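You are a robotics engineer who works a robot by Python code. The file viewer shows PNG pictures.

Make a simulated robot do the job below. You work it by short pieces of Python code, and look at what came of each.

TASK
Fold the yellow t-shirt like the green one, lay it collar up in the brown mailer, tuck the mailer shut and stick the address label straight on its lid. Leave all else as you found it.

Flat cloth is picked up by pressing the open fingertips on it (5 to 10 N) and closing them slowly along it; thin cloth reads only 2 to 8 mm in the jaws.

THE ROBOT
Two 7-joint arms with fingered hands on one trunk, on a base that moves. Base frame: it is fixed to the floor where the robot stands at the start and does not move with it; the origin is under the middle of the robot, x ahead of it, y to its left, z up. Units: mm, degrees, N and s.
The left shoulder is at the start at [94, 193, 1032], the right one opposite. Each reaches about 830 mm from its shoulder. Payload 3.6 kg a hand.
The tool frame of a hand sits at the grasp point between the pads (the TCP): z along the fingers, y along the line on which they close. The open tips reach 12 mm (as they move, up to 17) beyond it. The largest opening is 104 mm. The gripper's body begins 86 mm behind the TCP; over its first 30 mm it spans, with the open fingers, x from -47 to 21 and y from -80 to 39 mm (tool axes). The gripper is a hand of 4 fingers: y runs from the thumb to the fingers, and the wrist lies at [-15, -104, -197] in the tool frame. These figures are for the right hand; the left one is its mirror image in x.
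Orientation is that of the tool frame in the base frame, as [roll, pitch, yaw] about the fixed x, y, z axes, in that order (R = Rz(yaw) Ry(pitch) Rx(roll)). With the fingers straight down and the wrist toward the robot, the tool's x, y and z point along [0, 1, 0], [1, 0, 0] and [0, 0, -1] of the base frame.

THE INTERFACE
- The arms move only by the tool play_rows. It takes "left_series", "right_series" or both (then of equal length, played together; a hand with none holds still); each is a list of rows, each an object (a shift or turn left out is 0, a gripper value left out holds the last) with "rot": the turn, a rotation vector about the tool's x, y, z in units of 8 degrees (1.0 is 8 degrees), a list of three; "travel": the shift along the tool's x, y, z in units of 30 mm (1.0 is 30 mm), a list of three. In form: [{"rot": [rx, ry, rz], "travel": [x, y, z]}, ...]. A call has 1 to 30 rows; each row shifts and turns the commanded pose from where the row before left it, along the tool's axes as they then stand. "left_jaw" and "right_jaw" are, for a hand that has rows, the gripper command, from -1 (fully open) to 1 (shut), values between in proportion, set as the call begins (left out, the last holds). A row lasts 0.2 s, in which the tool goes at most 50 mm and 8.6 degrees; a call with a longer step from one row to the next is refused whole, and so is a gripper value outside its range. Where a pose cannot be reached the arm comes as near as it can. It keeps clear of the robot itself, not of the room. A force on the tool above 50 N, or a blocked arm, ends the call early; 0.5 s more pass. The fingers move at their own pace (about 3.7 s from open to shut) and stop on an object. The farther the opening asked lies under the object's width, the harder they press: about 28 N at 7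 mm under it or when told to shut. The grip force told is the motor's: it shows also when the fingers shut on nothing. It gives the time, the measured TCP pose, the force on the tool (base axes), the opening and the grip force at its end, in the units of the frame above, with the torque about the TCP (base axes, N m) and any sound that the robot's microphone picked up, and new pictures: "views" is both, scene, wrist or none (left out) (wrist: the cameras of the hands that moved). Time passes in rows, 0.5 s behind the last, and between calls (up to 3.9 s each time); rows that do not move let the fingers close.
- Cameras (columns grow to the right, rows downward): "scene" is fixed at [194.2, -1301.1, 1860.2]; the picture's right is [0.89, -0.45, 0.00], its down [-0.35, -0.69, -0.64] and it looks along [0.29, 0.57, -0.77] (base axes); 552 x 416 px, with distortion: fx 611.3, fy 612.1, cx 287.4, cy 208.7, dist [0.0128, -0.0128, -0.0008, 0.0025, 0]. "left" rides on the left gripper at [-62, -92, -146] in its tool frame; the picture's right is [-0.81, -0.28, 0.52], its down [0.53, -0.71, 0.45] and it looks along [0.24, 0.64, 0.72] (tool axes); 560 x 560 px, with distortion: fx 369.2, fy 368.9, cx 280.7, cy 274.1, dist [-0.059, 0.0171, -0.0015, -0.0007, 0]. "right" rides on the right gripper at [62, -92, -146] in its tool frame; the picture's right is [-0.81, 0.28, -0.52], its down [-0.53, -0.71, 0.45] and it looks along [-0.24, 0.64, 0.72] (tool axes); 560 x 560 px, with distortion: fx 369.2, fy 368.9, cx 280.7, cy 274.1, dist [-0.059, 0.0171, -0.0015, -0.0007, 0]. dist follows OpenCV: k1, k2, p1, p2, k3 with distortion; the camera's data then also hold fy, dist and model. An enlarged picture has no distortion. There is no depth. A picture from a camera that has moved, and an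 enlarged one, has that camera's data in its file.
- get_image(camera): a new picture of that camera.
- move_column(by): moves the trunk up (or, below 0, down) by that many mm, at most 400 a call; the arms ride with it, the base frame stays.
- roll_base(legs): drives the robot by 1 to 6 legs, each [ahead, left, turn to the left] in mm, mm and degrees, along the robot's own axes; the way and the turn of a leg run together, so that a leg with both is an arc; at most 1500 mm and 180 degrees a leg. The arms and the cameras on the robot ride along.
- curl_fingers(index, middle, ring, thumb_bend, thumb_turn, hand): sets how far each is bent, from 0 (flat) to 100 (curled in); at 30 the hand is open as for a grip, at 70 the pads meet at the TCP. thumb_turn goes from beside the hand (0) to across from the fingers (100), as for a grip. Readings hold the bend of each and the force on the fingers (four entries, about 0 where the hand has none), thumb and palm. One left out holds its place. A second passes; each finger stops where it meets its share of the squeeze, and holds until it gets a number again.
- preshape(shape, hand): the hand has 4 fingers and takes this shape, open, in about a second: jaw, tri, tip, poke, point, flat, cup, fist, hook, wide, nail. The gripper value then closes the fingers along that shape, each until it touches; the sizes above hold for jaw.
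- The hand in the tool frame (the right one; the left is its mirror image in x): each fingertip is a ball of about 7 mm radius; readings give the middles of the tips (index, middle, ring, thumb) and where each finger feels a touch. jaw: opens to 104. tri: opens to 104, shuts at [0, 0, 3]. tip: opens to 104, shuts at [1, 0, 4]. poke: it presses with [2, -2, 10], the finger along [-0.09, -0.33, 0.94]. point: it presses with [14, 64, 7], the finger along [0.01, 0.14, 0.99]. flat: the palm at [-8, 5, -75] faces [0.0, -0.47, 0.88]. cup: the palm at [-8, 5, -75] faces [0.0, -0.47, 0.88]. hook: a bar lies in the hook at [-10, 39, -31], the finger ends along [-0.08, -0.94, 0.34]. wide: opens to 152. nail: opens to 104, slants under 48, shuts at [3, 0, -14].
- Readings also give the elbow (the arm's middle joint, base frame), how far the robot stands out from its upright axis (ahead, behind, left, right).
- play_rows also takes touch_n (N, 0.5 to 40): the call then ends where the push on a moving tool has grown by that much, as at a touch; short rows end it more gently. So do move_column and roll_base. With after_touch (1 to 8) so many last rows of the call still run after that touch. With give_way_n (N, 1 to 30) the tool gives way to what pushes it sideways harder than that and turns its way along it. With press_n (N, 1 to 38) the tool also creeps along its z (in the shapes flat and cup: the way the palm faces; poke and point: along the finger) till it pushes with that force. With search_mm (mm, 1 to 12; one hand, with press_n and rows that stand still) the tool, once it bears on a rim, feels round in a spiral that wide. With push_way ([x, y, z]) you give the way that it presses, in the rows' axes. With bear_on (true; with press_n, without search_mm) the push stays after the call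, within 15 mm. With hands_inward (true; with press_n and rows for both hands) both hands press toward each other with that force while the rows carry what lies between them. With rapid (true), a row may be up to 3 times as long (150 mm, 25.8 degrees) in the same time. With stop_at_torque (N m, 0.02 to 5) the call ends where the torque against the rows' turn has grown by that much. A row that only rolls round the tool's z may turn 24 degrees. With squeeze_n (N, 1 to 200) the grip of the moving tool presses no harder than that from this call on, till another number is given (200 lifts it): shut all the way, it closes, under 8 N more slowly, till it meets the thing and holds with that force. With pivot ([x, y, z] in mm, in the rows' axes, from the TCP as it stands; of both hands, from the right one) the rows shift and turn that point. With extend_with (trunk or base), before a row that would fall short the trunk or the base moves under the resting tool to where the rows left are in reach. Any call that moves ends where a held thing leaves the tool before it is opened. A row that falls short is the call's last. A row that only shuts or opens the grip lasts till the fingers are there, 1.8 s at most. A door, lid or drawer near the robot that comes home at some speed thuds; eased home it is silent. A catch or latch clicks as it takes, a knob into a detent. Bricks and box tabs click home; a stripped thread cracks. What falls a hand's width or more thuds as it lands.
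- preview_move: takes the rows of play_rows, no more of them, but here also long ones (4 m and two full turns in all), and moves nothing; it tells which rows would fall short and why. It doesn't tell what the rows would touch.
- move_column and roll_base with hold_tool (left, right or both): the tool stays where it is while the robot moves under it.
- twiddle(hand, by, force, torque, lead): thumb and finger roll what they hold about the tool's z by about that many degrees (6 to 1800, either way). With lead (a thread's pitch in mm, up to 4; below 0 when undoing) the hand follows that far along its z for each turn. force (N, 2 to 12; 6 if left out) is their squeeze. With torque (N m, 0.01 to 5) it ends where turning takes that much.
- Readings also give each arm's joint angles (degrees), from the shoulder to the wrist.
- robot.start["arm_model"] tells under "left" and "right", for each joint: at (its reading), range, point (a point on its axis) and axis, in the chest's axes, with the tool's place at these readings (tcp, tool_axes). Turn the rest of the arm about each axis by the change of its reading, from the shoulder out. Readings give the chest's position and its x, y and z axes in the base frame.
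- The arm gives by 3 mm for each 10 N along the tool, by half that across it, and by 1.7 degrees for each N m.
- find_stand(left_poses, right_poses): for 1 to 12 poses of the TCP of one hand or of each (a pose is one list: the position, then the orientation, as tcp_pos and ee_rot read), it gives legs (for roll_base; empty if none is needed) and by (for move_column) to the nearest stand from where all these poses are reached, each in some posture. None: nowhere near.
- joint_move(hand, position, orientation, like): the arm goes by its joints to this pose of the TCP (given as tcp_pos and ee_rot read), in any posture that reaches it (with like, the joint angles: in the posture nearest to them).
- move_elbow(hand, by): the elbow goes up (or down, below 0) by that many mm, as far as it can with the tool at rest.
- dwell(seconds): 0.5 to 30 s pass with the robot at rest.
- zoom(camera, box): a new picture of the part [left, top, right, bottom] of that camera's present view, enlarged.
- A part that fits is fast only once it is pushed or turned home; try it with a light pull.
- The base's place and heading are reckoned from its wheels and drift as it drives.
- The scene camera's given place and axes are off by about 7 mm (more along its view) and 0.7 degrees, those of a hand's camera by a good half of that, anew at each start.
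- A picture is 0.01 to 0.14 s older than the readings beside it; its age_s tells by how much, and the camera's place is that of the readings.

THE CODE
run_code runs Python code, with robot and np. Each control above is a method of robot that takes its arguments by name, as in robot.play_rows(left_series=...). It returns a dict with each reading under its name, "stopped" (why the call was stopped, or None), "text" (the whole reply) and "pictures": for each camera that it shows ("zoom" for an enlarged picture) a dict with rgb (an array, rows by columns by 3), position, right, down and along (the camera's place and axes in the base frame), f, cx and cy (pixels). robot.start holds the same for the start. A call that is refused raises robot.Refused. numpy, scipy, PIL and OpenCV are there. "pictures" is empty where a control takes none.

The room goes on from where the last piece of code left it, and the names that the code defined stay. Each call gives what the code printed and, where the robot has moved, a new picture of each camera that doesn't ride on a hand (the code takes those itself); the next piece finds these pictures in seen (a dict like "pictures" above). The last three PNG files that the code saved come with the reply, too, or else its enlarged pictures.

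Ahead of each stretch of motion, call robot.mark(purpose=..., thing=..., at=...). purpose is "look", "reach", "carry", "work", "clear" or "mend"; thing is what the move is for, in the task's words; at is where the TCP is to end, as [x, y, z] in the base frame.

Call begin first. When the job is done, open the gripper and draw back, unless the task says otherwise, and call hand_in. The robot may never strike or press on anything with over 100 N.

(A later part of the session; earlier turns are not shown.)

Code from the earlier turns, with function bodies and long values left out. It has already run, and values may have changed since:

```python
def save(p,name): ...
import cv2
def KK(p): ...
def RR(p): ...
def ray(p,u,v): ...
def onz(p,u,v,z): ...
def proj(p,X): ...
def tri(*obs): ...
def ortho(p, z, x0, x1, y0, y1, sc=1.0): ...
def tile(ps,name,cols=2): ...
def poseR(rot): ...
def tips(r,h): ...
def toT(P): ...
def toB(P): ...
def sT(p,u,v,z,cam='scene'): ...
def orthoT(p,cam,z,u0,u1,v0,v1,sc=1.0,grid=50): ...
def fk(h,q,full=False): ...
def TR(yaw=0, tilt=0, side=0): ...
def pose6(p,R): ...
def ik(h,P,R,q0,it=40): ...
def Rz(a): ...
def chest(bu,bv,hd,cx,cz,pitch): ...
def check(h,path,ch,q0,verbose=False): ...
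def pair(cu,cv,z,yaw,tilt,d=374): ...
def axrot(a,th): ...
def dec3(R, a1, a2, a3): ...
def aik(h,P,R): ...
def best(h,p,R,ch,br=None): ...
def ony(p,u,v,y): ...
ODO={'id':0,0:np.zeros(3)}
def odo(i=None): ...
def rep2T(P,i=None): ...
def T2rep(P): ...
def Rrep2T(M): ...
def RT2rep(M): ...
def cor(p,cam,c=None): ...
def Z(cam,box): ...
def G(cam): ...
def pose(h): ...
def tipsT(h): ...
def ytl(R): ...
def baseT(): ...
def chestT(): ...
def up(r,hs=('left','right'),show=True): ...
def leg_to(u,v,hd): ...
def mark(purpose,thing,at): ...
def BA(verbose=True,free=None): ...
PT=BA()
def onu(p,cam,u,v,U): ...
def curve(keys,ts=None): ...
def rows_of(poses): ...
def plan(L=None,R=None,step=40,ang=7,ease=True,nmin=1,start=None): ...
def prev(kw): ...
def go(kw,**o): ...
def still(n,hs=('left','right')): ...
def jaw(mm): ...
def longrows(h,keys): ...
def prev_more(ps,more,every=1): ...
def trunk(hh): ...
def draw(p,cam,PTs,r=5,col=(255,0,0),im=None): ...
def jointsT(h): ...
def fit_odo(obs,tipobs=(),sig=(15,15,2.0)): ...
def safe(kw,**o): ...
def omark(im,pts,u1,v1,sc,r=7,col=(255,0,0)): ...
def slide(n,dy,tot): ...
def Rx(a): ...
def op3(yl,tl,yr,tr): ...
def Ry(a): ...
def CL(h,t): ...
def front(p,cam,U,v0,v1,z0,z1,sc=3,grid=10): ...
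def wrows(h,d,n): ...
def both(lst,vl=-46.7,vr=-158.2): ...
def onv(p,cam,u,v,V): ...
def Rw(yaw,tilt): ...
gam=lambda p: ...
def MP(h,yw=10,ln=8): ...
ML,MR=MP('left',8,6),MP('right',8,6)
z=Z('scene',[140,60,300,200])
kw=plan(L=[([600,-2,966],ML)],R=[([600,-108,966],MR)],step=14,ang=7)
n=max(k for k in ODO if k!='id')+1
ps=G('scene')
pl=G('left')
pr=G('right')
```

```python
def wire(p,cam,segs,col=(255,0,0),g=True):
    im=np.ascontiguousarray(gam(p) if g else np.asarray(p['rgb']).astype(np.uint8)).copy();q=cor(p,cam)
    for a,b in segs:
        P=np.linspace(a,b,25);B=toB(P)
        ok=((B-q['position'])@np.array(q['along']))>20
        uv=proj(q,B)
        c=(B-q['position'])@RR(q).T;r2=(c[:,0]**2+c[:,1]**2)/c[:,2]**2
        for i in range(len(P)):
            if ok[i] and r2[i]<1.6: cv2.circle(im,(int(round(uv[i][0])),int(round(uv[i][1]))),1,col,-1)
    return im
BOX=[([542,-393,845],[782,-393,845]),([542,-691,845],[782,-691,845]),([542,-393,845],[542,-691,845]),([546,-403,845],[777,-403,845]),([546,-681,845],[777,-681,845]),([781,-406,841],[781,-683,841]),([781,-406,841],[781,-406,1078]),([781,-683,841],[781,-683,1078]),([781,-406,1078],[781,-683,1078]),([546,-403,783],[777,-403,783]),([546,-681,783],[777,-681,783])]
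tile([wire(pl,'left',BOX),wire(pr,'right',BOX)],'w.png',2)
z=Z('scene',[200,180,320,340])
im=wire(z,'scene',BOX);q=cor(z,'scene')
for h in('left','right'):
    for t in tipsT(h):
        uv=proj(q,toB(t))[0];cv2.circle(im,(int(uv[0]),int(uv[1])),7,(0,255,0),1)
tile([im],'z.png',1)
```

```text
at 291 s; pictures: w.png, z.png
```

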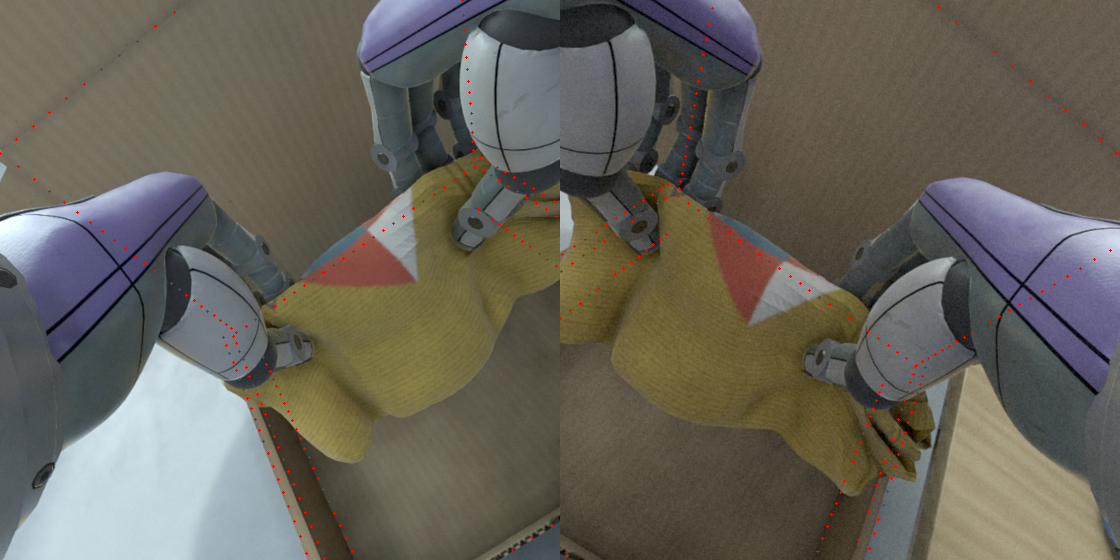

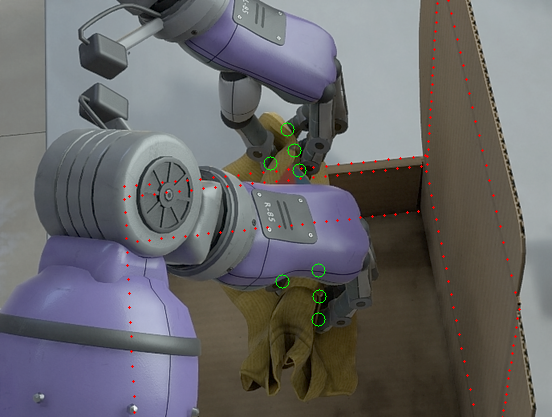

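```python
mark('carry','yellow t-shirt',[660,-524,805])
def pp(u,z): return ([u,-471,z],ML),([u,-577,z],MR)
ks=[pp(690,905),pp(695,872),pp(672,852),pp(648,839)]
kw=plan(L=[k[0] for k in ks],R=[k[1] for k in ks],step=16,ang=7)
r=safe(kw)
z=Z('scene',[215,240,335,370]);tile([gam(z)],'z.png',1)
pl=G('left'); pr=G('right')
tile([gam(pl),gam(pr)],'w.png',2)
```

```text
t 294.3 stopped: None {}
  * ["left joints allow a turn about the tool's z of: [50.0, -110.0]", "right joints allow a turn about the tool's z of: [110.0, -220.0]"]
  left [ 647.5 -471.3  839.2] ytl [-7.6  1.  -5.7] F [-0.   0.1 -0.4] open 1.2 grip 27.6 ff [0.1, 0.0, 0.0, 0.0, 0.0, 0.0] q [ 96.  44. -87. 118.  34. -68.  76.] elb [ 439. -155. 1063.]
  right [ 647.4 -577.2  839.1] ytl [8.  0.8 6. ] F [ 0.2 -0.2 -0.4] open 4.9 grip 27.6 ff [0.0, 0.1, 0.0, 0.0, 0.0, 0.0] q [ 71.  32. -58. 116.  25. -83.  59.] elb [ 419. -877.  961.]
at 294 s; pictures: scene, z.png, w.png
```

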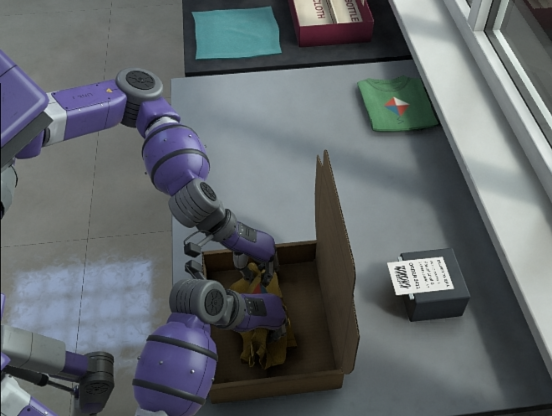

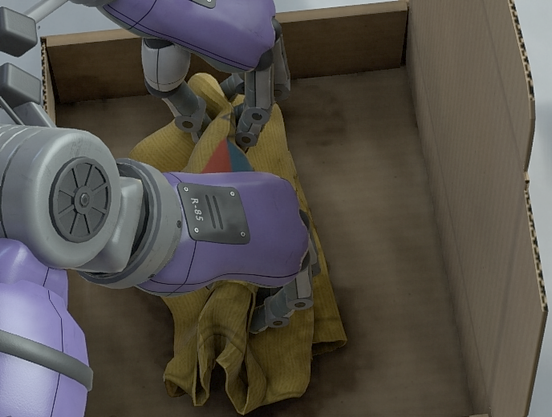

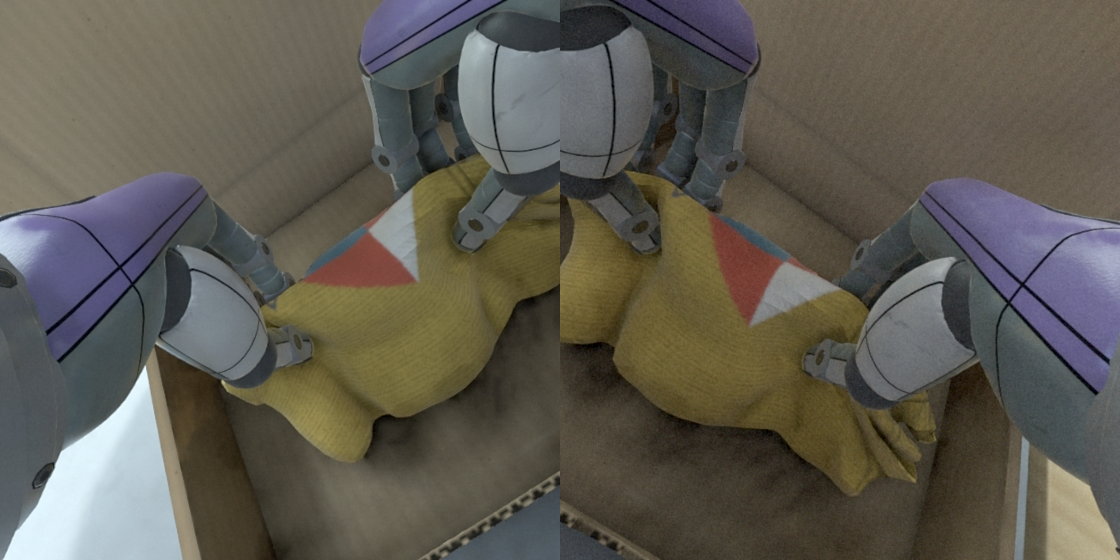

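```python
ks=[pp(658,824),pp(665,808)]
kw=plan(L=[k[0] for k in ks],R=[k[1] for k in ks],step=8,ang=7)
r=safe(kw,touch_n=5)
z=Z('scene',[215,250,335,385]);tile([gam(z)],'z.png',1)
pl=G('left'); pr=G('right')
tile([gam(pl),gam(pr)],'w.png',2)
```

```text
t 296.6 stopped: stopped in row 6 (left hand): the force on the tool changed by as much as was asked; the commanded pose now lies on the row's line, as far along as the tool got {}
  * ["left joints allow a turn about the tool's z of: [40.0, -120.0]", "right joints allow a turn about the tool's z of: [120.0, -200.0]", "stopped in row 6 (left hand): the force on the tool changed by as much as was asked; the commanded pose now lies on the row's line, as far along as the tool got"]
  left [ 663.8 -471.4  814.9] ytl [-8.2  1.  -6.2] F [-0.9 -0.9  2.2] open 1.4 grip 27.8 ff [0.1, 0.0, 0.0, 0.1, 0.0, 0.1] q [ 94.  42. -88. 112.  33. -63.  74.] elb [ 439. -161. 1051.]
  right [ 663.5 -577.6  813.7] ytl [8.  0.7 6. ] F [-0.2  0.6  1.6] open 4.6 grip 28.1 ff [0.0, 0.0, 0.1, 0.0, 0.0, 0.0] q [ 70.  30. -58. 110.  24. -78.  57.] elb [ 416. -872.  955.]
at 297 s; pictures: scene, z.png, w.png
```

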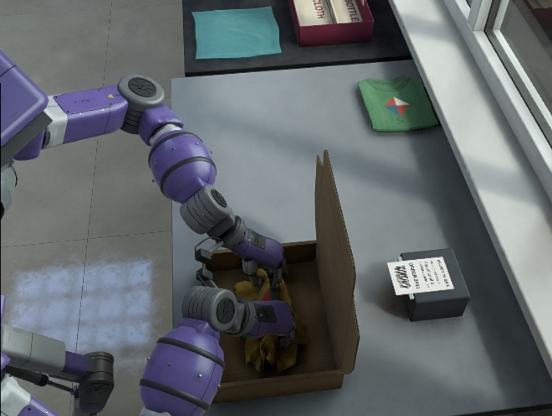

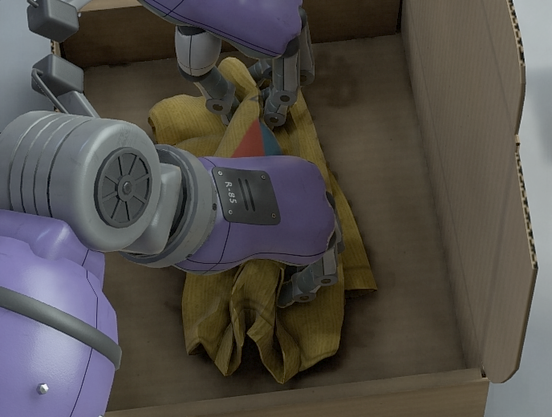

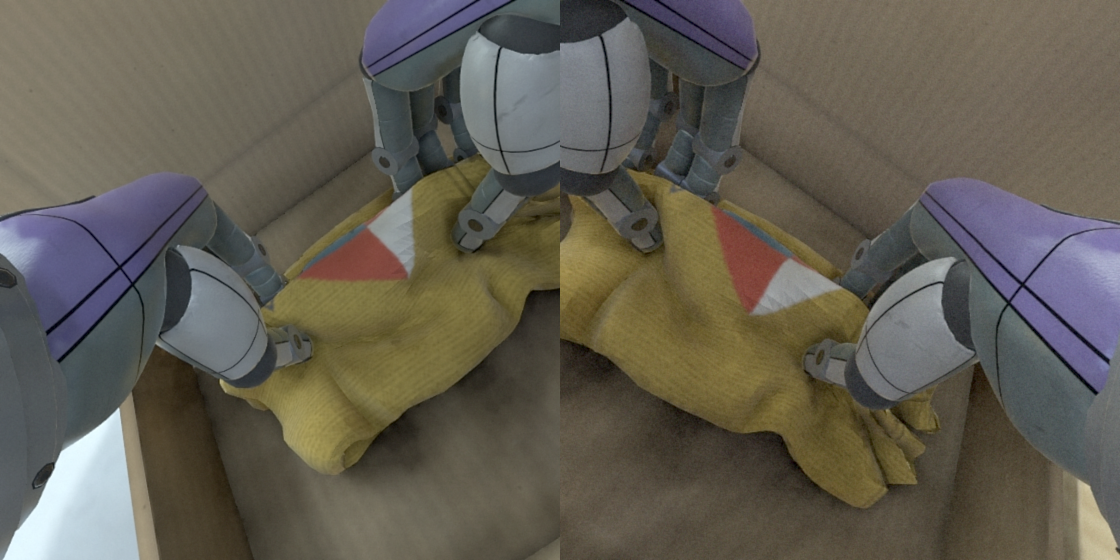

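```python
mark('work','yellow t-shirt',[664,-524,803])
r=up(robot.play_rows(**still(4),press_n=5))
r=up(robot.play_rows(**still(15),left_jaw=jaw(78),right_jaw=jaw(78),press_n=4))
z=Z('scene',[215,250,335,385]);tile([gam(z)],'z.png',1)
pl=G('left'); pr=G('right')
tile([gam(pl),gam(pr)],'w.png',2)
```

```text
t 298.0 stopped: None {}
  * ['left_mean force: [-0.83, -0.43, 2.94]', 'right_mean force: [0.05, 0.4, 2.45]', "left joints allow a turn about the tool's z of: [40.0, -120.0]", "right joints allow a turn about the tool's z of: [120.0, -200.0]"]
  left [ 662.8 -472.   813.2] ytl [-8.2  1.1 -6.2] F [-0.6 -0.4  3.6] open 1.4 grip 28.1 ff [0.0, 0.0, 0.0, 0.0, 0.0, 0.0] q [ 93.  42. -88. 112.  32. -63.  74.] elb [ 438. -162. 1050.]
  right [ 663.5 -577.   811.4] ytl [8.  0.8 6. ] F [-0.3  0.3  3.5] open 4.6 grip 27.8 ff [0.0, 0.0, 0.1, 0.1, 0.0, 0.1] q [ 70.  30. -59. 110.  23. -77.  57.] elb [ 416. -871.  954.]
t 302.0 stopped: None {}
  * ['left_mean force: [0.15, -0.02, 1.8]', 'right_mean force: [0.94, 0.07, 1.94]', "left joints allow a turn about the tool's z of: [40.0, -130.0]", "right joints allow a turn about the tool's z of: [60.0, -200.0]"]
  left [ 663.6 -472.1  803.4] ytl [-8.2  1.  -6.2] F [ 0.3 -0.1  3.8] open 43.8 grip 1.0 ff [0.0, 0.1, 0.1, 0.0, 0.0, 0.0] q [ 92.  42. -88. 110.  31. -62.  74.] elb [ 438. -165. 1045.]
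  right [ 664.  -576.2  802.8] ytl [8.  1.1 5.9] F [1.4 0.5 3.5] open 55.4 grip 1.4 ff [0.0, 0.0, 0.0, 0.0, 0.1, 0.0] q [ 69.  30. -59. 109.  22. -76.  57.] elb [ 412. -870.  951.]
at 303 s; pictures: scene, z.png, w.png
```

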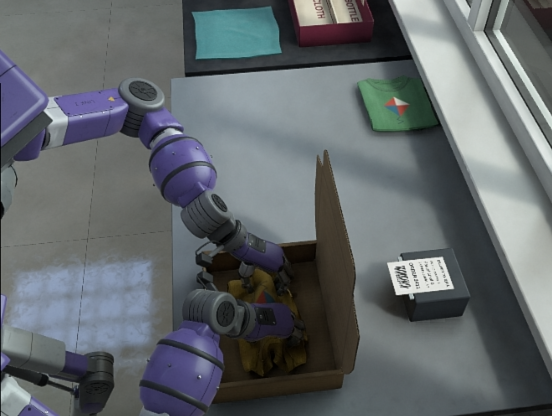

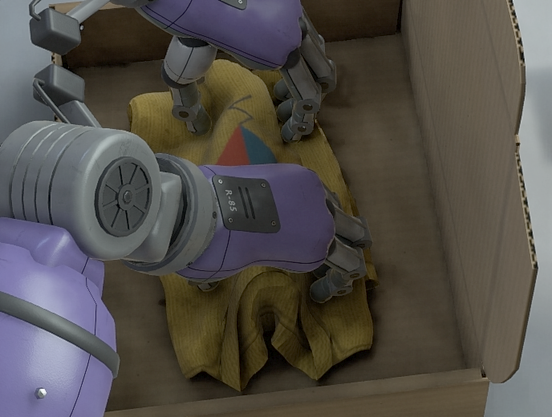

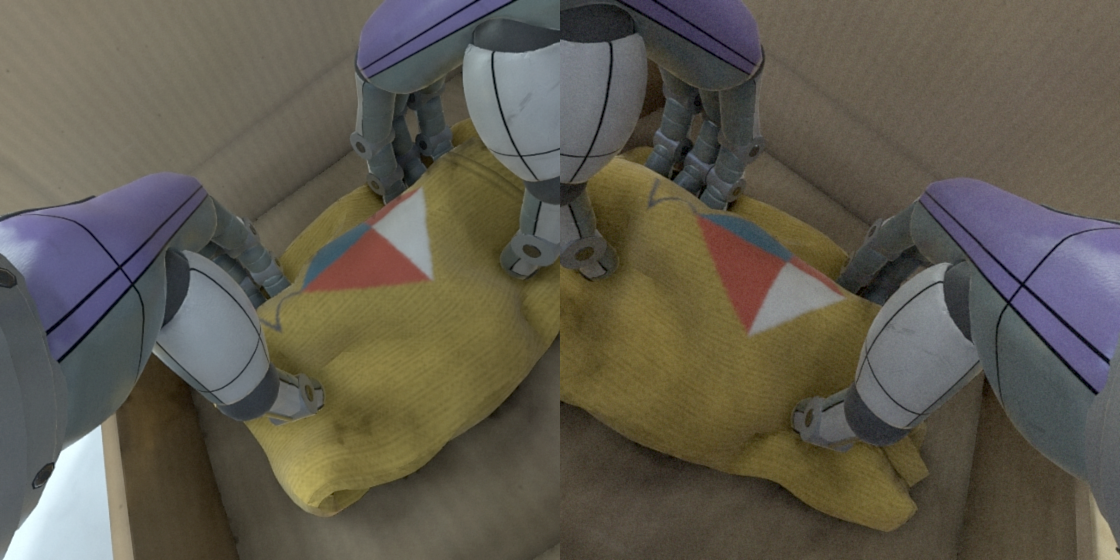

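```python
r=up(robot.play_rows(**still(9),left_jaw=jaw(100),right_jaw=jaw(95),press_n=2.5))
z=Z('scene',[215,250,335,385]);tile([gam(z)],'z.png',1)
pl=G('left'); pr=G('right')
tile([gam(pl),gam(pr)],'w.png',2)
print(tipsT('left'),tipsT('right'))
```

```text
t 305.4 stopped: None {}
  * ['left_mean force: [-0.26, 0.54, 1.51]', 'right_mean force: [0.54, 0.39, 2.19]', "left joints allow a turn about the tool's z of: [40.0, -130.0]", "right joints allow a turn about the tool's z of: [60.0, -200.0]"]
  left [ 663.1 -472.6  800.3] ytl [-8.3  0.7 -6.2] F [-0.7  0.4  2.2] open 92.5 grip 0.2 ff [0.0, 0.1, 0.1, 0.1, 0.0, 0.0] q [ 92.  41. -88. 110.  32. -62.  74.] elb [ 438. -165. 1043.]
  right [ 664.5 -576.1  801.6] ytl [8.  1.1 5.9] F [1.  0.7 2.3] open 93.7 grip 0.1 ff [0.1, 0.1, 0.0, 0.0, 0.0, 0.0] q [ 69.  30. -59. 109.  22. -76.  57.] elb [ 412. -870.  950.]
[[ 718.5 -486.4  798.3]
 [ 722.  -471.   795.5]
 [ 724.  -453.5  797.4]
 [ 607.  -467.7  799.1]] [[ 717.9 -562.3  798.4]
 [ 720.2 -578.   797.9]
 [ 722.6 -595.3  799.8]
 [ 610.4 -583.6  797.8]]
at 307 s; pictures: scene, z.png, w.png
```

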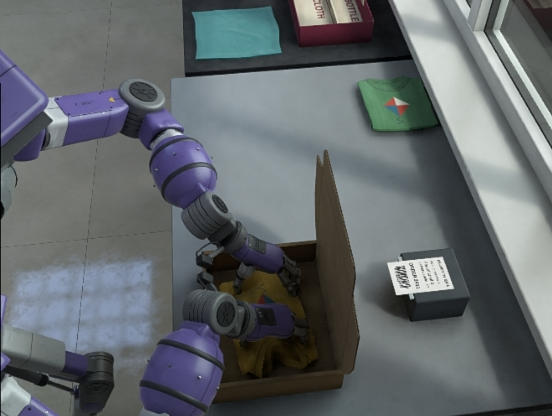

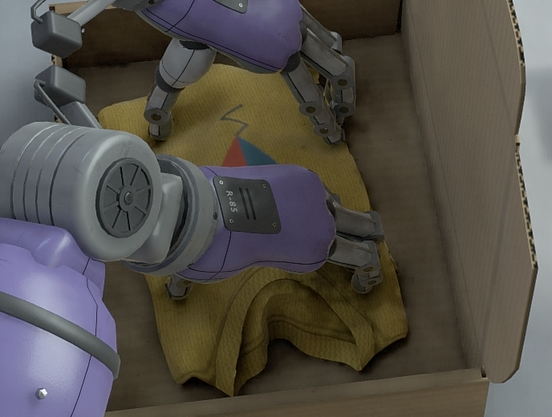

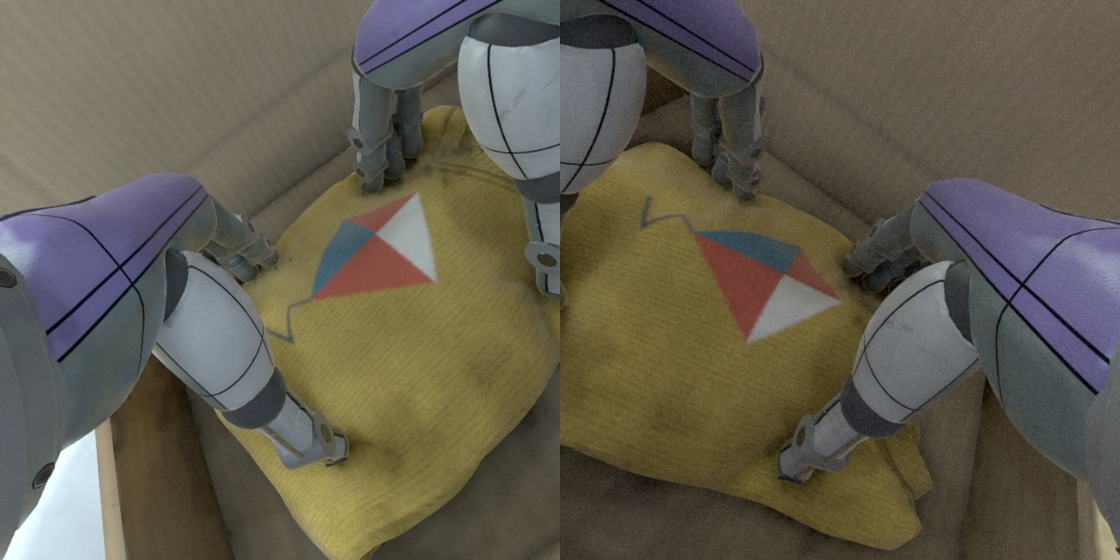

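```python
mark('clear','yellow t-shirt',[650,-540,940])
kw=plan(L=[([662,-470,850],ML),([645,-400,945],MP('left',15,8))],R=[([662,-580,850],MR),([645,-684,945],MP('right',15,8))],step=30,ang=7)
r=safe(kw)
z=Z('scene',[195,235,365,405]);tile([gam(z)],'z.png',1)
pl=G('left'); pr=G('right')
tile([gam(pl),gam(pr)],'w.png',2)
a=orthoT(pl,'left',797,520,800,-710,-380,2);b=orthoT(pr,'right',797,520,800,-710,-380,2)
tile([gam({'rgb':a}),gam({'rgb':b})],'o.png',2)
```

```text
t 309.5 stopped: None {}
  * ["left joints allow a turn about the tool's z of: [210.0, -150.0]", "right joints allow a turn about the tool's z of: [120.0, -210.0]"]
  left [ 644.7 -400.6  944.3] ytl [-14.9   2.   -7.9] F [ 0.2  0.4 -0.5] open 100.0 grip 0.2 ff [0.0, 0.0, 0.0, 0.0, 0.0, 0.0] q [105.  60. -78. 124.  58. -62.  55.] elb [ 386.  -92. 1119.]
  right [ 644.9 -683.6  943.9] ytl [14.8  1.7  7.8] F [ 0.6  0.  -0.5] open 94.0 grip 0.0 ff [0.1, 0.0, 0.0, 0.0, 0.1, 0.1] q [ 75.  51. -41. 124.  53. -80.  44.] elb [ 386. -966. 1025.]
at 310 s; pictures: scene, z.png, w.png, o.png
```

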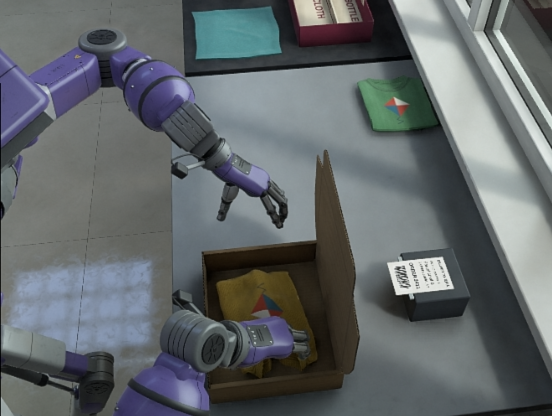

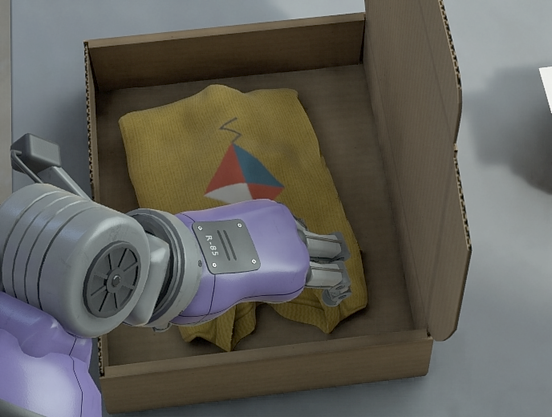

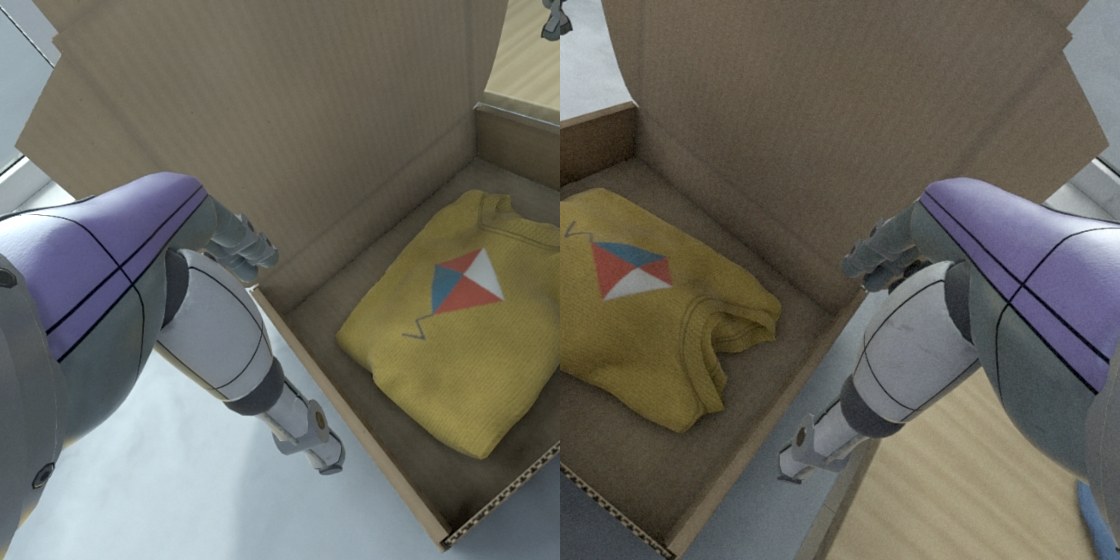

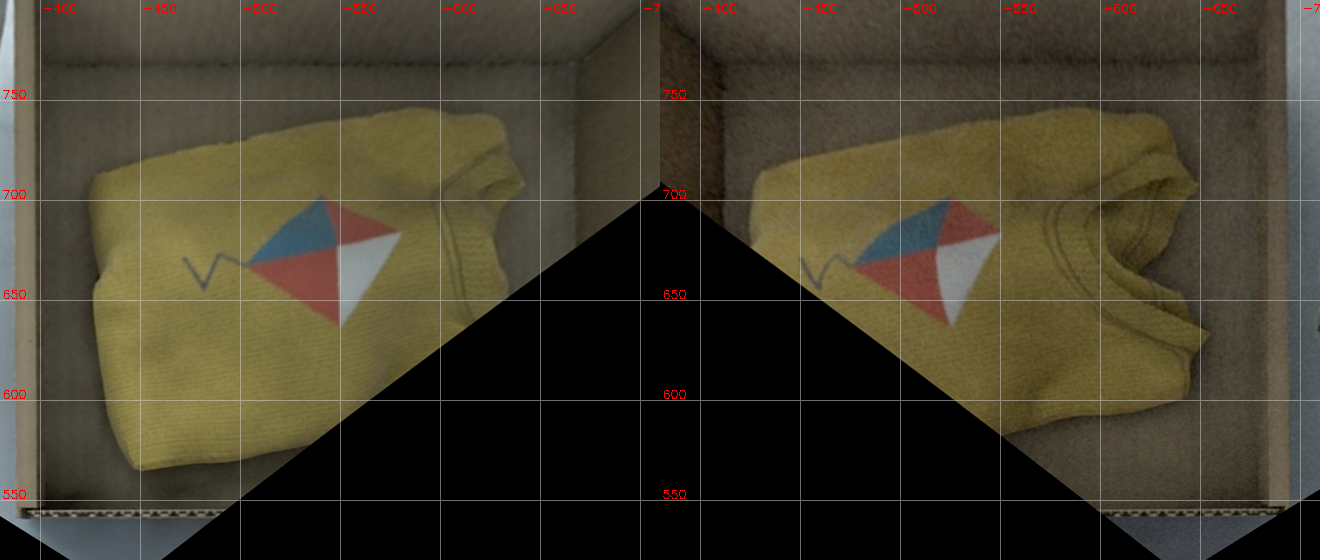

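```python
zl=Z('left',[320,170,560,480]);zr=Z('right',[0,170,240,450])
tile([gam(zl),gam(zr)],'w.png',2)
print(zl['rgb'].shape,zr['rgb'].shape)
za=Z('left',[410,490,490,560]);zb=Z('right',[70,490,150,560]);zc=Z('left',[440,70,520,170]);zd=Z('right',[40,70,120,170])
tile([gam(za),gam(zb),gam(zc),gam(zd)],'z.png',2)
```

```text
(560, 560, 3) (560, 560, 3)
at 310 s; pictures: w.png, z.png
```

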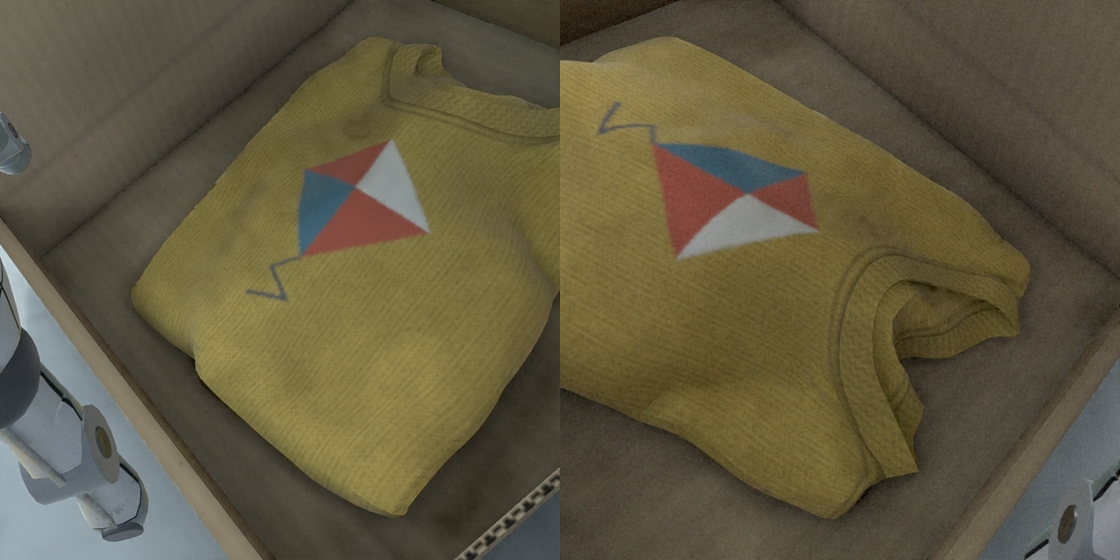

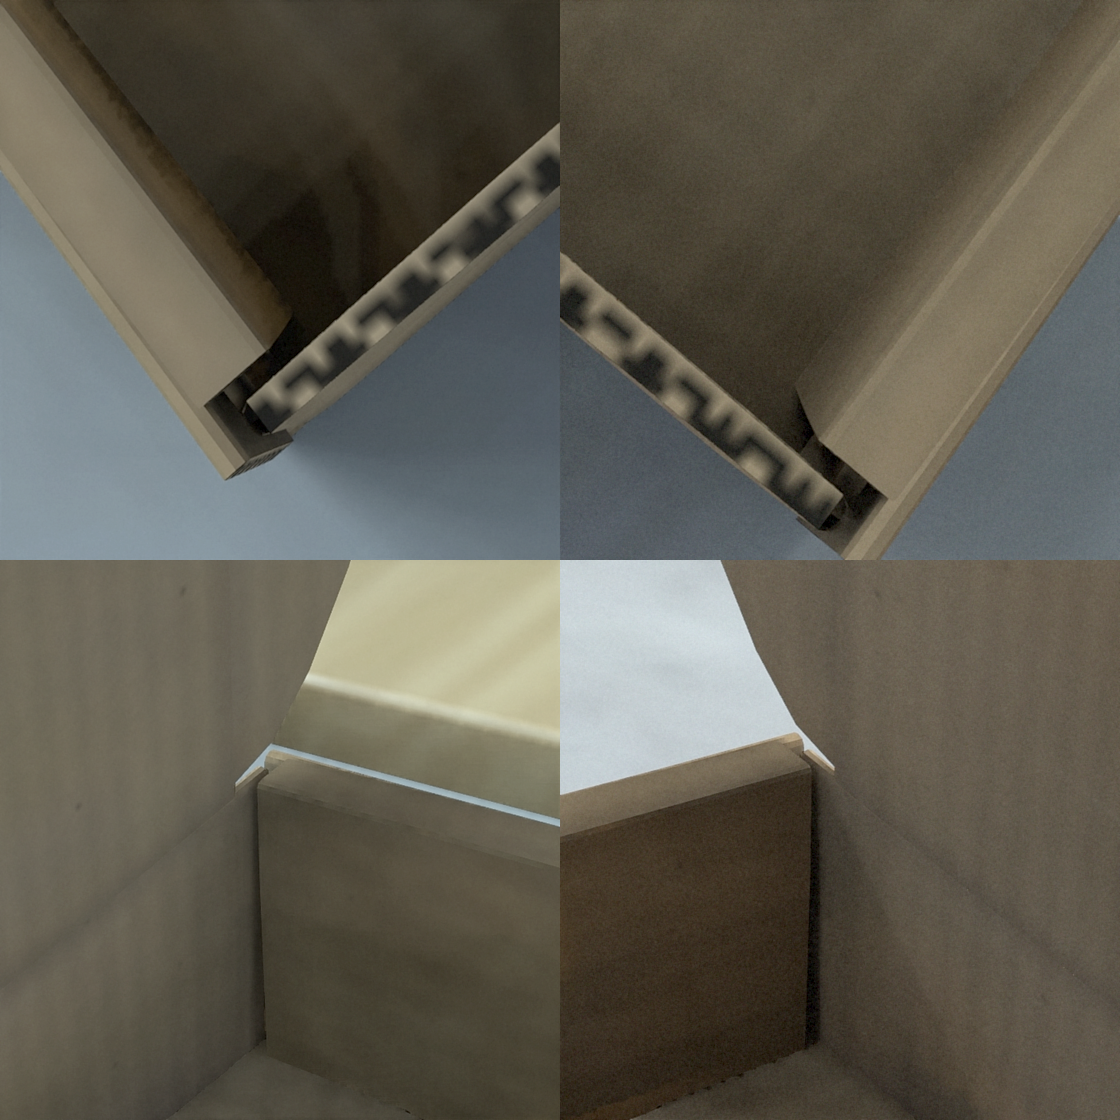

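```python
fit_odo([('left',za,228,478,[542,-393,845]),('right',zb,302,570,[542,-691,845]),('left',zc,272,192,[781,-691,845]),('right',zd,238,173,[781,-393,845])])
K={'C':((356,188),(188,194)),'top':((390,139),(258,230)),'bot':((304,256),(94,144)),'near':((430,233),(118,259)),'far':((306,170),(246,172)),'tail':((247,292),(59,103)),'bend':((286,300),(40,133)),'farcorner':((133,292),(105,38)),'farcol':((438,46),(460,333)),'farsh':((380,38),(466,272))}
for k,(a,b) in K.items():
    X,e=tri((cor(zl,'left'),*a),(cor(zr,'right'),*b));print(k,toT(X).round(),np.round(e,1))
print('near corner',sT(zl,403,515,790,'left'),'near shoulder',sT(zr,278,518,788,'right'))
tile([wire(pl,'left',BOX),wire(pr,'right',BOX)],'w.png',2)
```

```text
odo [-1.67, 10.17, -1.49] res [-0.5 -1.2 -0.2 -0.3  0.5 -0.7 -1.8  0.9] (array([ 147.2, -542.2]), np.float64(0.25594891089848915))
C [ 662. -536.  827.] [0.6 0.6]
top [ 670. -565.  827.] [0.3 0.3]
bot [ 654. -497.  826.] [0.7 0.7]
near [ 629. -540.  822.] [0.6 0.6]
far [ 693. -535.  814.] [0.7 0.7]
tail [ 662. -469.  819.] [0.5 0.5]
bend [ 647. -478.  820.] [0.5 0.5]
farcorner [ 711. -431.  797.] [0.3 0.3]
farcol [ 714. -651.  787.] [0.1 0.1]
farsh [ 737. -634.  796.] [0.4 0.4]
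near corner [ 565.5 -452.3  790. ] near shoulder [ 604.9 -645.1  788. ]
at 310 s; pictures: w.png
```

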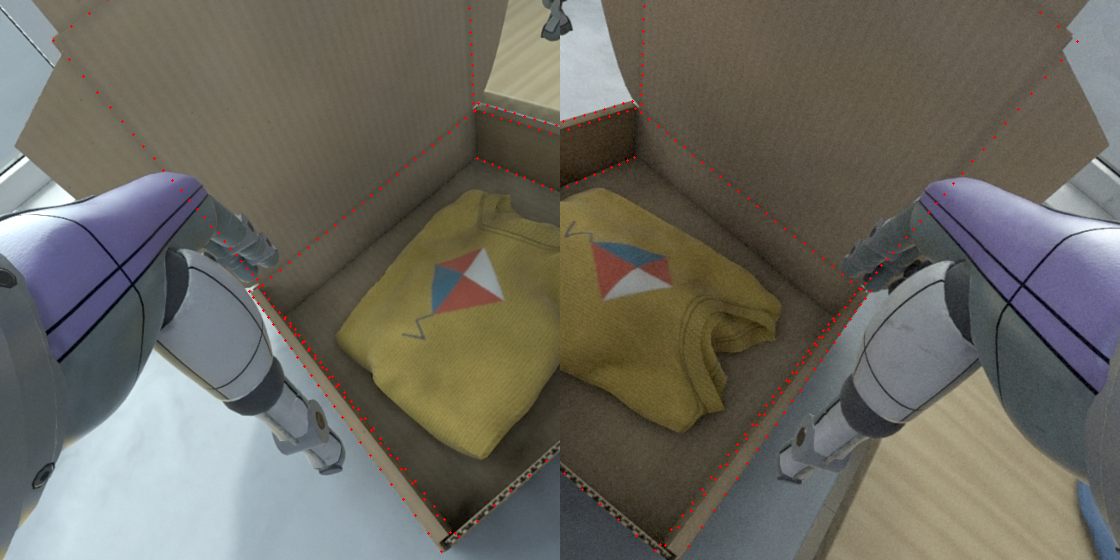

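```python
ch=chestT()
def LR(yaw,lean): return Ry(-lean)@TR(yaw)
print(LR(90,12)[:,2])
for lean in (0,10,18):
  for nm,cfg in [('Lnear',[('left',[597,-532,803],-77),('left',[592,-535,803],-90),('right',[700,-528,803],103),('right',[716,-535,803],90)]),('Lfar',[('left',[700,-528,803],-77),('left',[716,-535,803],-90),('right',[597,-532,803],103),('right',[592,-535,803],90)])]:
    print(lean,nm,[(round(float(best(h,p,LR(y,lean),ch,-1)[0])),np.round(best(h,p,LR(y,lean),ch,-1)[2]).tolist() if best(h,p,LR(y,lean),ch,-1)[2] is not None else None) for h,p,y in cfg])
```

```text
[ 0.2  0.  -1. ]
0 Lnear [(39, [393.0, -224.0, 933.0]), (44, [423.0, -209.0, 970.0]), (39, [513.0, -794.0, 1071.0]), (43, [507.0, -811.0, 1066.0])]
0 Lfar [(51, [489.0, -227.0, 1068.0]), (44, [503.0, -265.0, 1068.0]), (52, [487.0, -869.0, 1068.0]), (44, [482.0, -887.0, 1083.0])]
10 Lnear [(32, [338.0, -273.0, 879.0]), (36, [378.0, -232.0, 917.0]), (45, [502.0, -826.0, 1062.0]), (48, [498.0, -840.0, 1063.0])]
10 Lfar [(55, [477.0, -206.0, 1064.0]), (49, [492.0, -236.0, 1066.0]), (43, [488.0, -881.0, 1095.0]), (36, [484.0, -893.0, 1109.0])]
18 Lnear [(27, [291.0, -329.0, 854.0]), (30, [332.0, -275.0, 876.0]), (49, [494.0, -845.0, 1059.0]), (51, [489.0, -857.0, 1059.0])]
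18 Lfar [(51, [424.0, -221.0, 963.0]), (53, [483.0, -219.0, 1062.0]), (36, [487.0, -887.0, 1107.0]), (30, [485.0, -894.0, 1119.0])]
at 310 s; pictures: none, as the robot has not moved
```

```python
def hull(h,p,R,ymax=74):
    sg=1 if h=='right' else -1
    S=[]
    for x in(6,-11,-28):
        for y,z_,r_ in((59,3,8),(63,-25,11),(55,-55,12),(35,-85,16)): S.append((x*sg,y*ymax/74,z_,r_))
    for y,z_,r_ in((-60,2,8),(-57,-25,12),(-45,-60,18),(-35,-95,24)): S.append((0,y,z_,r_))
    for x in(2,-25):
        for y,z_ in((5,-105),(-25,-125),(-55,-150)): S.append((x*sg,y,z_,25))
    S.append((-15*sg,-104,-197,50));S.append((62*sg,-92,-146,25))
    S=np.array(S,float);return S[:,:3]@R.T+p,S[:,3]
def clr(ps):
    mu=-1e9;md=1e9
    for a,b in zip(ps['left'],ps['right']):
        A,ra=hull('left',*a);B,rb=hull('right',*b)
        mu=max(mu,(A[:,0]+ra).max(),(B[:,0]+rb).max())
        md=min(md,(np.linalg.norm(A[:,None]-B[None],axis=2)-ra[:,None]-rb[None]).min())
    return round(mu),round(md)
Lk=[([672,-440,925],LR(-55,8)),([700,-510,875],LR(-75,10)),([707,-528,835],LR(-77,10))]
Rk=[([612,-630,925],LR(65,8)),([600,-550,875],LR(100,10)),([600,-533,835],LR(103,10))]
kw=plan(L=Lk,R=Rk,step=32,ang=8);print(len(kw['left_series']),clr(plan.last))
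assert clr(plan.last)[0]<773 and clr(plan.last)[1]>8
mark('work','yellow t-shirt',[655,-530,803])
r=safe(kw,left_jaw=-1,right_jaw=-1)
print(tipsT('left'),tipsT('right'))
pl=G('left'); pr=G('right')
tile([gam(pl),gam(pr)],'w.png',2)
```

```text
16 (755, 18)
t 313.1 stopped: None {}
  * ["left joints allow a turn about the tool's z of: [100.0, -70.0]", "right joints allow a turn about the tool's z of: [160.0, -80.0]"]
  left [ 707.5 -527.5  834.3] ytl [-77.3   2.    9.8] F [-0.5  0.3  0.1] open 96.3 grip 0.1 ff [0.0, 0.0, 0.0, 0.0, 0.0, 0.1] q [100.  33. -86.  88.  84. -44. -30.] elb [ 479. -206. 1071.]
  right [ 600.  -532.8  834.1] ytl [102.9  -2.2  -9.9] F [ 0.4  0.  -0.4] open 102.9 grip 0.1 ff [0.1, 0.1, 0.0, 0.1, 0.0, 0.0] q [ 80.  30. -62. 103.  75. -70. -46.] elb [ 445. -869.  989.]
[[ 713.6 -581.1  832.1]
 [ 732.4 -582.6  834.6]
 [ 746.8 -579.4  841.6]
 [ 694.8 -469.5  831. ]] [[ 582.1 -478.2  828.7]
 [ 598.  -473.   830.6]
 [ 613.  -469.2  836.7]
 [ 613.9 -589.6  833.8]]
at 314 s; pictures: scene, w.png
```

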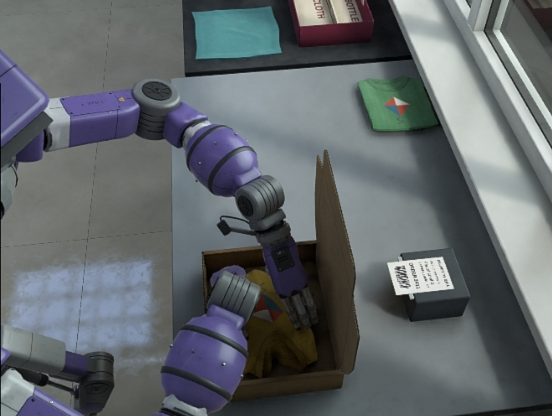

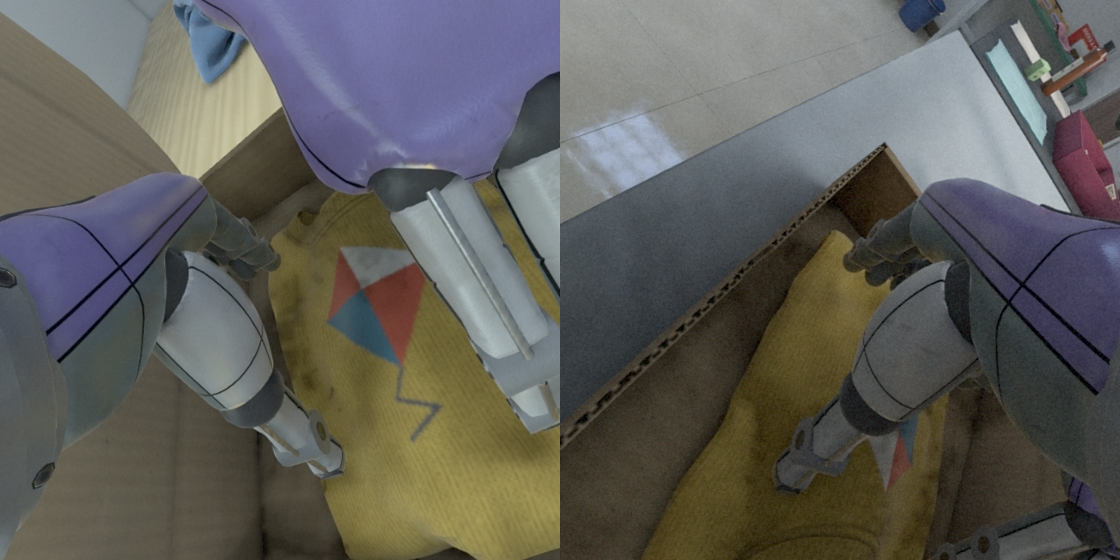

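```python
kw=plan(L=[([709,-528,803],LR(-77,10))],R=[([606,-533,804],LR(103,10))],step=12,ang=7)
r=go(kw,touch_n=4)
r=up(robot.play_rows(**still(5),press_n=4))
print(tipsT('left'),tipsT('right'))
pl=G('left'); pr=G('right')
tile([gam(pl),gam(pr)],'w.png',2)
```

```text
t 317.7 stopped: None {}
  * ["left joints allow a turn about the tool's z of: [80.0, -70.0]", "right joints allow a turn about the tool's z of: [170.0, -80.0]"]
  left [ 708.7 -527.7  803.3] ytl [-77.3   2.    9.8] F [-0.4  0.3  1. ] open 96.3 grip 0.1 ff [0.1, 0.0, 0.0, 0.0, 0.1, 0.0] q [ 98.  31. -88.  84.  84. -40. -32.] elb [ 478. -212. 1058.]
  right [ 606.3 -533.2  804.9] ytl [102.9  -2.1  -9.9] F [-0.1  0.1  1.3] open 102.9 grip 0.0 ff [0.0, 0.0, 0.0, 0.0, 0.0, 0.2] q [ 78.  29. -63.  99.  74. -68. -50.] elb [ 440. -866.  979.]
t 319.4 stopped: None {}
  * ['left_mean force: [-0.26, 0.83, 2.14]', 'right_mean force: [0.29, 0.1, 2.2]', "left joints allow a turn about the tool's z of: [80.0, -70.0]", "right joints allow a turn about the tool's z of: [170.0, -80.0]"]
  left [ 709.  -527.3  800.8] ytl [-77.2   2.2   9.7] F [-0.8  0.9  3.3] open 93.4 grip 0.1 ff [0.2, 0.0, 0.0, 0.0, 0.0, 0.0] q [ 98.  31. -88.  84.  84. -40. -33.] elb [ 477. -213. 1056.]
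  right [ 606.4 -533.3  803. ] ytl [102.9  -2.1  -9.8] F [-0.4  0.5  2.4] open 96.3 grip 0.1 ff [0.0, 0.0, 0.1, 0.1, 0.1, 0.0] q [ 77.  29. -63.  99.  74. -68. -50.] elb [ 439. -865.  979.]
[[ 718.2 -586.1  800.6]
 [ 734.  -582.4  801.3]
 [ 748.3 -579.1  808.3]
 [ 696.2 -471.   798.2]] [[ 587.5 -477.4  797.5]
 [ 604.4 -473.5  799.6]
 [ 619.5 -469.7  805.6]
 [ 619.8 -591.8  802.9]]
at 320 s; pictures: scene, w.png
```

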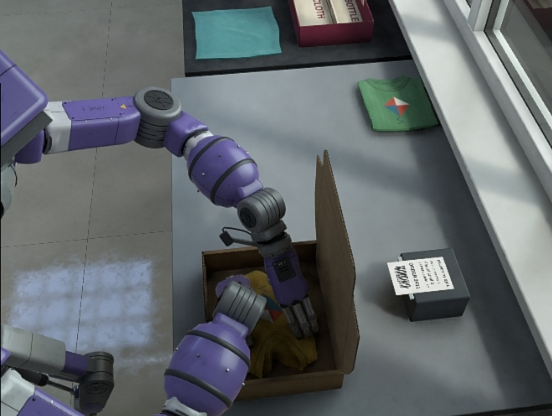

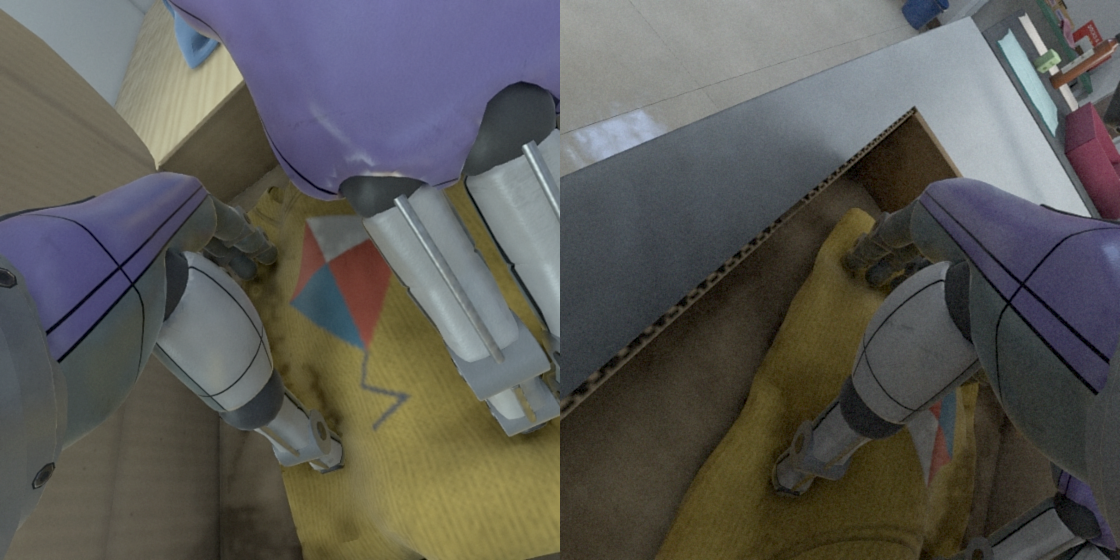

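```python
kw=plan(L=[([725,-535,800.5],LR(-89,10))],R=[([596,-540,802.5],LR(91,10))],step=3,ang=1.6)
print(len(kw['left_series']),clr(plan.last))
r=safe(kw,press_n=4.5)
print(tipsT('left'),tipsT('right'))
pl=G('left'); pr=G('right')
tile([gam(pl),gam(pr)],'w.png',2)
z=Z('scene',[195,235,365,405]);tile([gam(z)],'z.png',1)
```

```text
8 (762, 17)
t 324.7 stopped: None {}
  * ["left joints allow a turn about the tool's z of: [50.0, -80.0]", "right joints allow a turn about the tool's z of: [160.0, -100.0]"]
  left [ 725.  -535.2  801.3] ytl [-88.9   0.7  10.1] F [-1.3  0.8  3.7] open 95.1 grip 0.1 ff [0.0, 0.0, 0.0, 0.0, 0.0, 0.0] q [ 97.  25. -84.  72.  96. -48. -56.] elb [ 489. -243. 1051.]
  right [ 596.2 -538.5  802.1] ytl [ 90.9   0.3 -10. ] F [0.2 1.5 4.3] open 101.5 grip 0.0 ff [0.0, 0.0, 0.1, 0.0, 0.0, 0.0] q [ 73.  33. -61. 106.  66. -63. -36.] elb [ 418. -884.  968.]
[[ 720.9 -584.4  795.8]
 [ 738.4 -594.2  800.3]
 [ 753.1 -594.1  807.4]
 [ 724.  -475.5  798.1]] [[ 591.1 -488.9  796.6]
 [ 606.7 -478.6  801. ]
 [ 622.1 -479.2  807.2]
 [ 597.1 -598.5  799.6]]
at 325 s; pictures: scene, w.png, z.png
```

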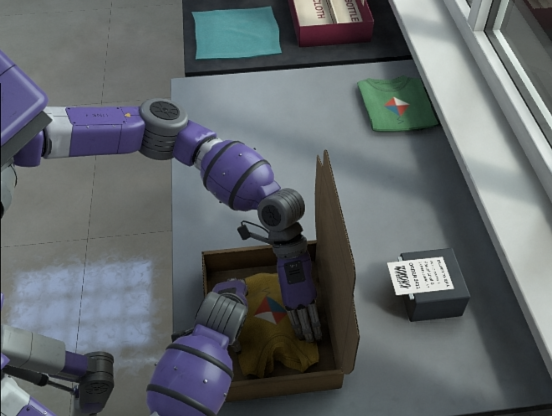

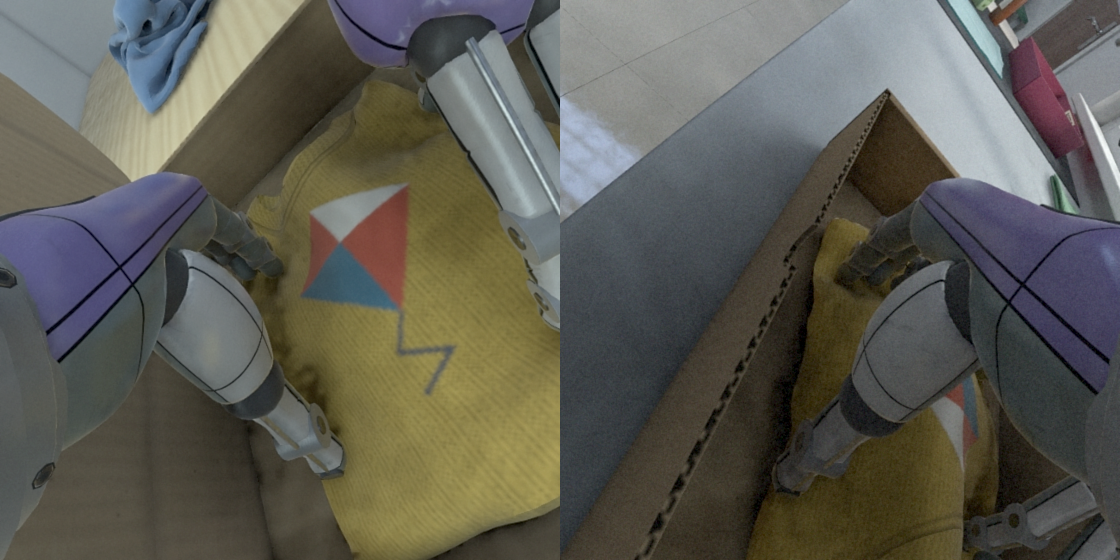

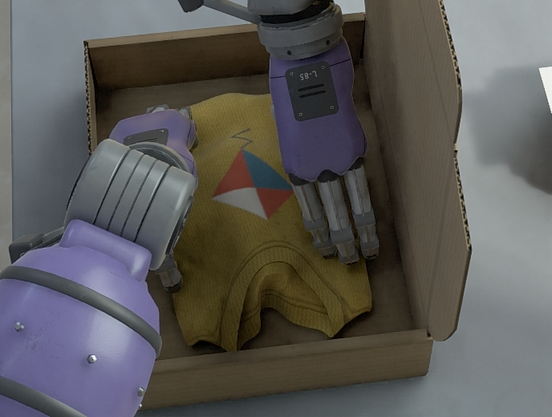

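```python
K={'C':((342,243),(252,186)),'top':((311,217),(268,219)),'bot':((401,310),(244,150)),'near':((408,185),(214,198)),'far':((303,296),(293,192)),'tail':((428,393),(243,130))}
for k,(a,b) in K.items():
    X,e=tri((cor(pl,'left'),*a),(cor(z,'scene'),*b));print(k,toT(X).round(),np.round(e,1))
a=orthoT(z,'scene',792,520,800,-710,-380,2);b=orthoT(pl,'left',792,520,800,-710,-380,2);c=orthoT(pr,'right',792,520,800,-710,-380,2)
tile([gam({'rgb':a}),gam({'rgb':b}),gam({'rgb':c})],'o.png',3)
```

```text
C [ 668. -538.  826.] [0.7 0.7]
top [ 677. -567.  822.] [0.2 0.2]
bot [ 664. -501.  820.] [0.9 0.9]
near [ 636. -543.  822.] [0.7 0.7]
far [ 700. -539.  812.] [0.6 0.6]
tail [ 668. -475.  811.] [2.4 2.4]
at 325 s; pictures: o.png
```

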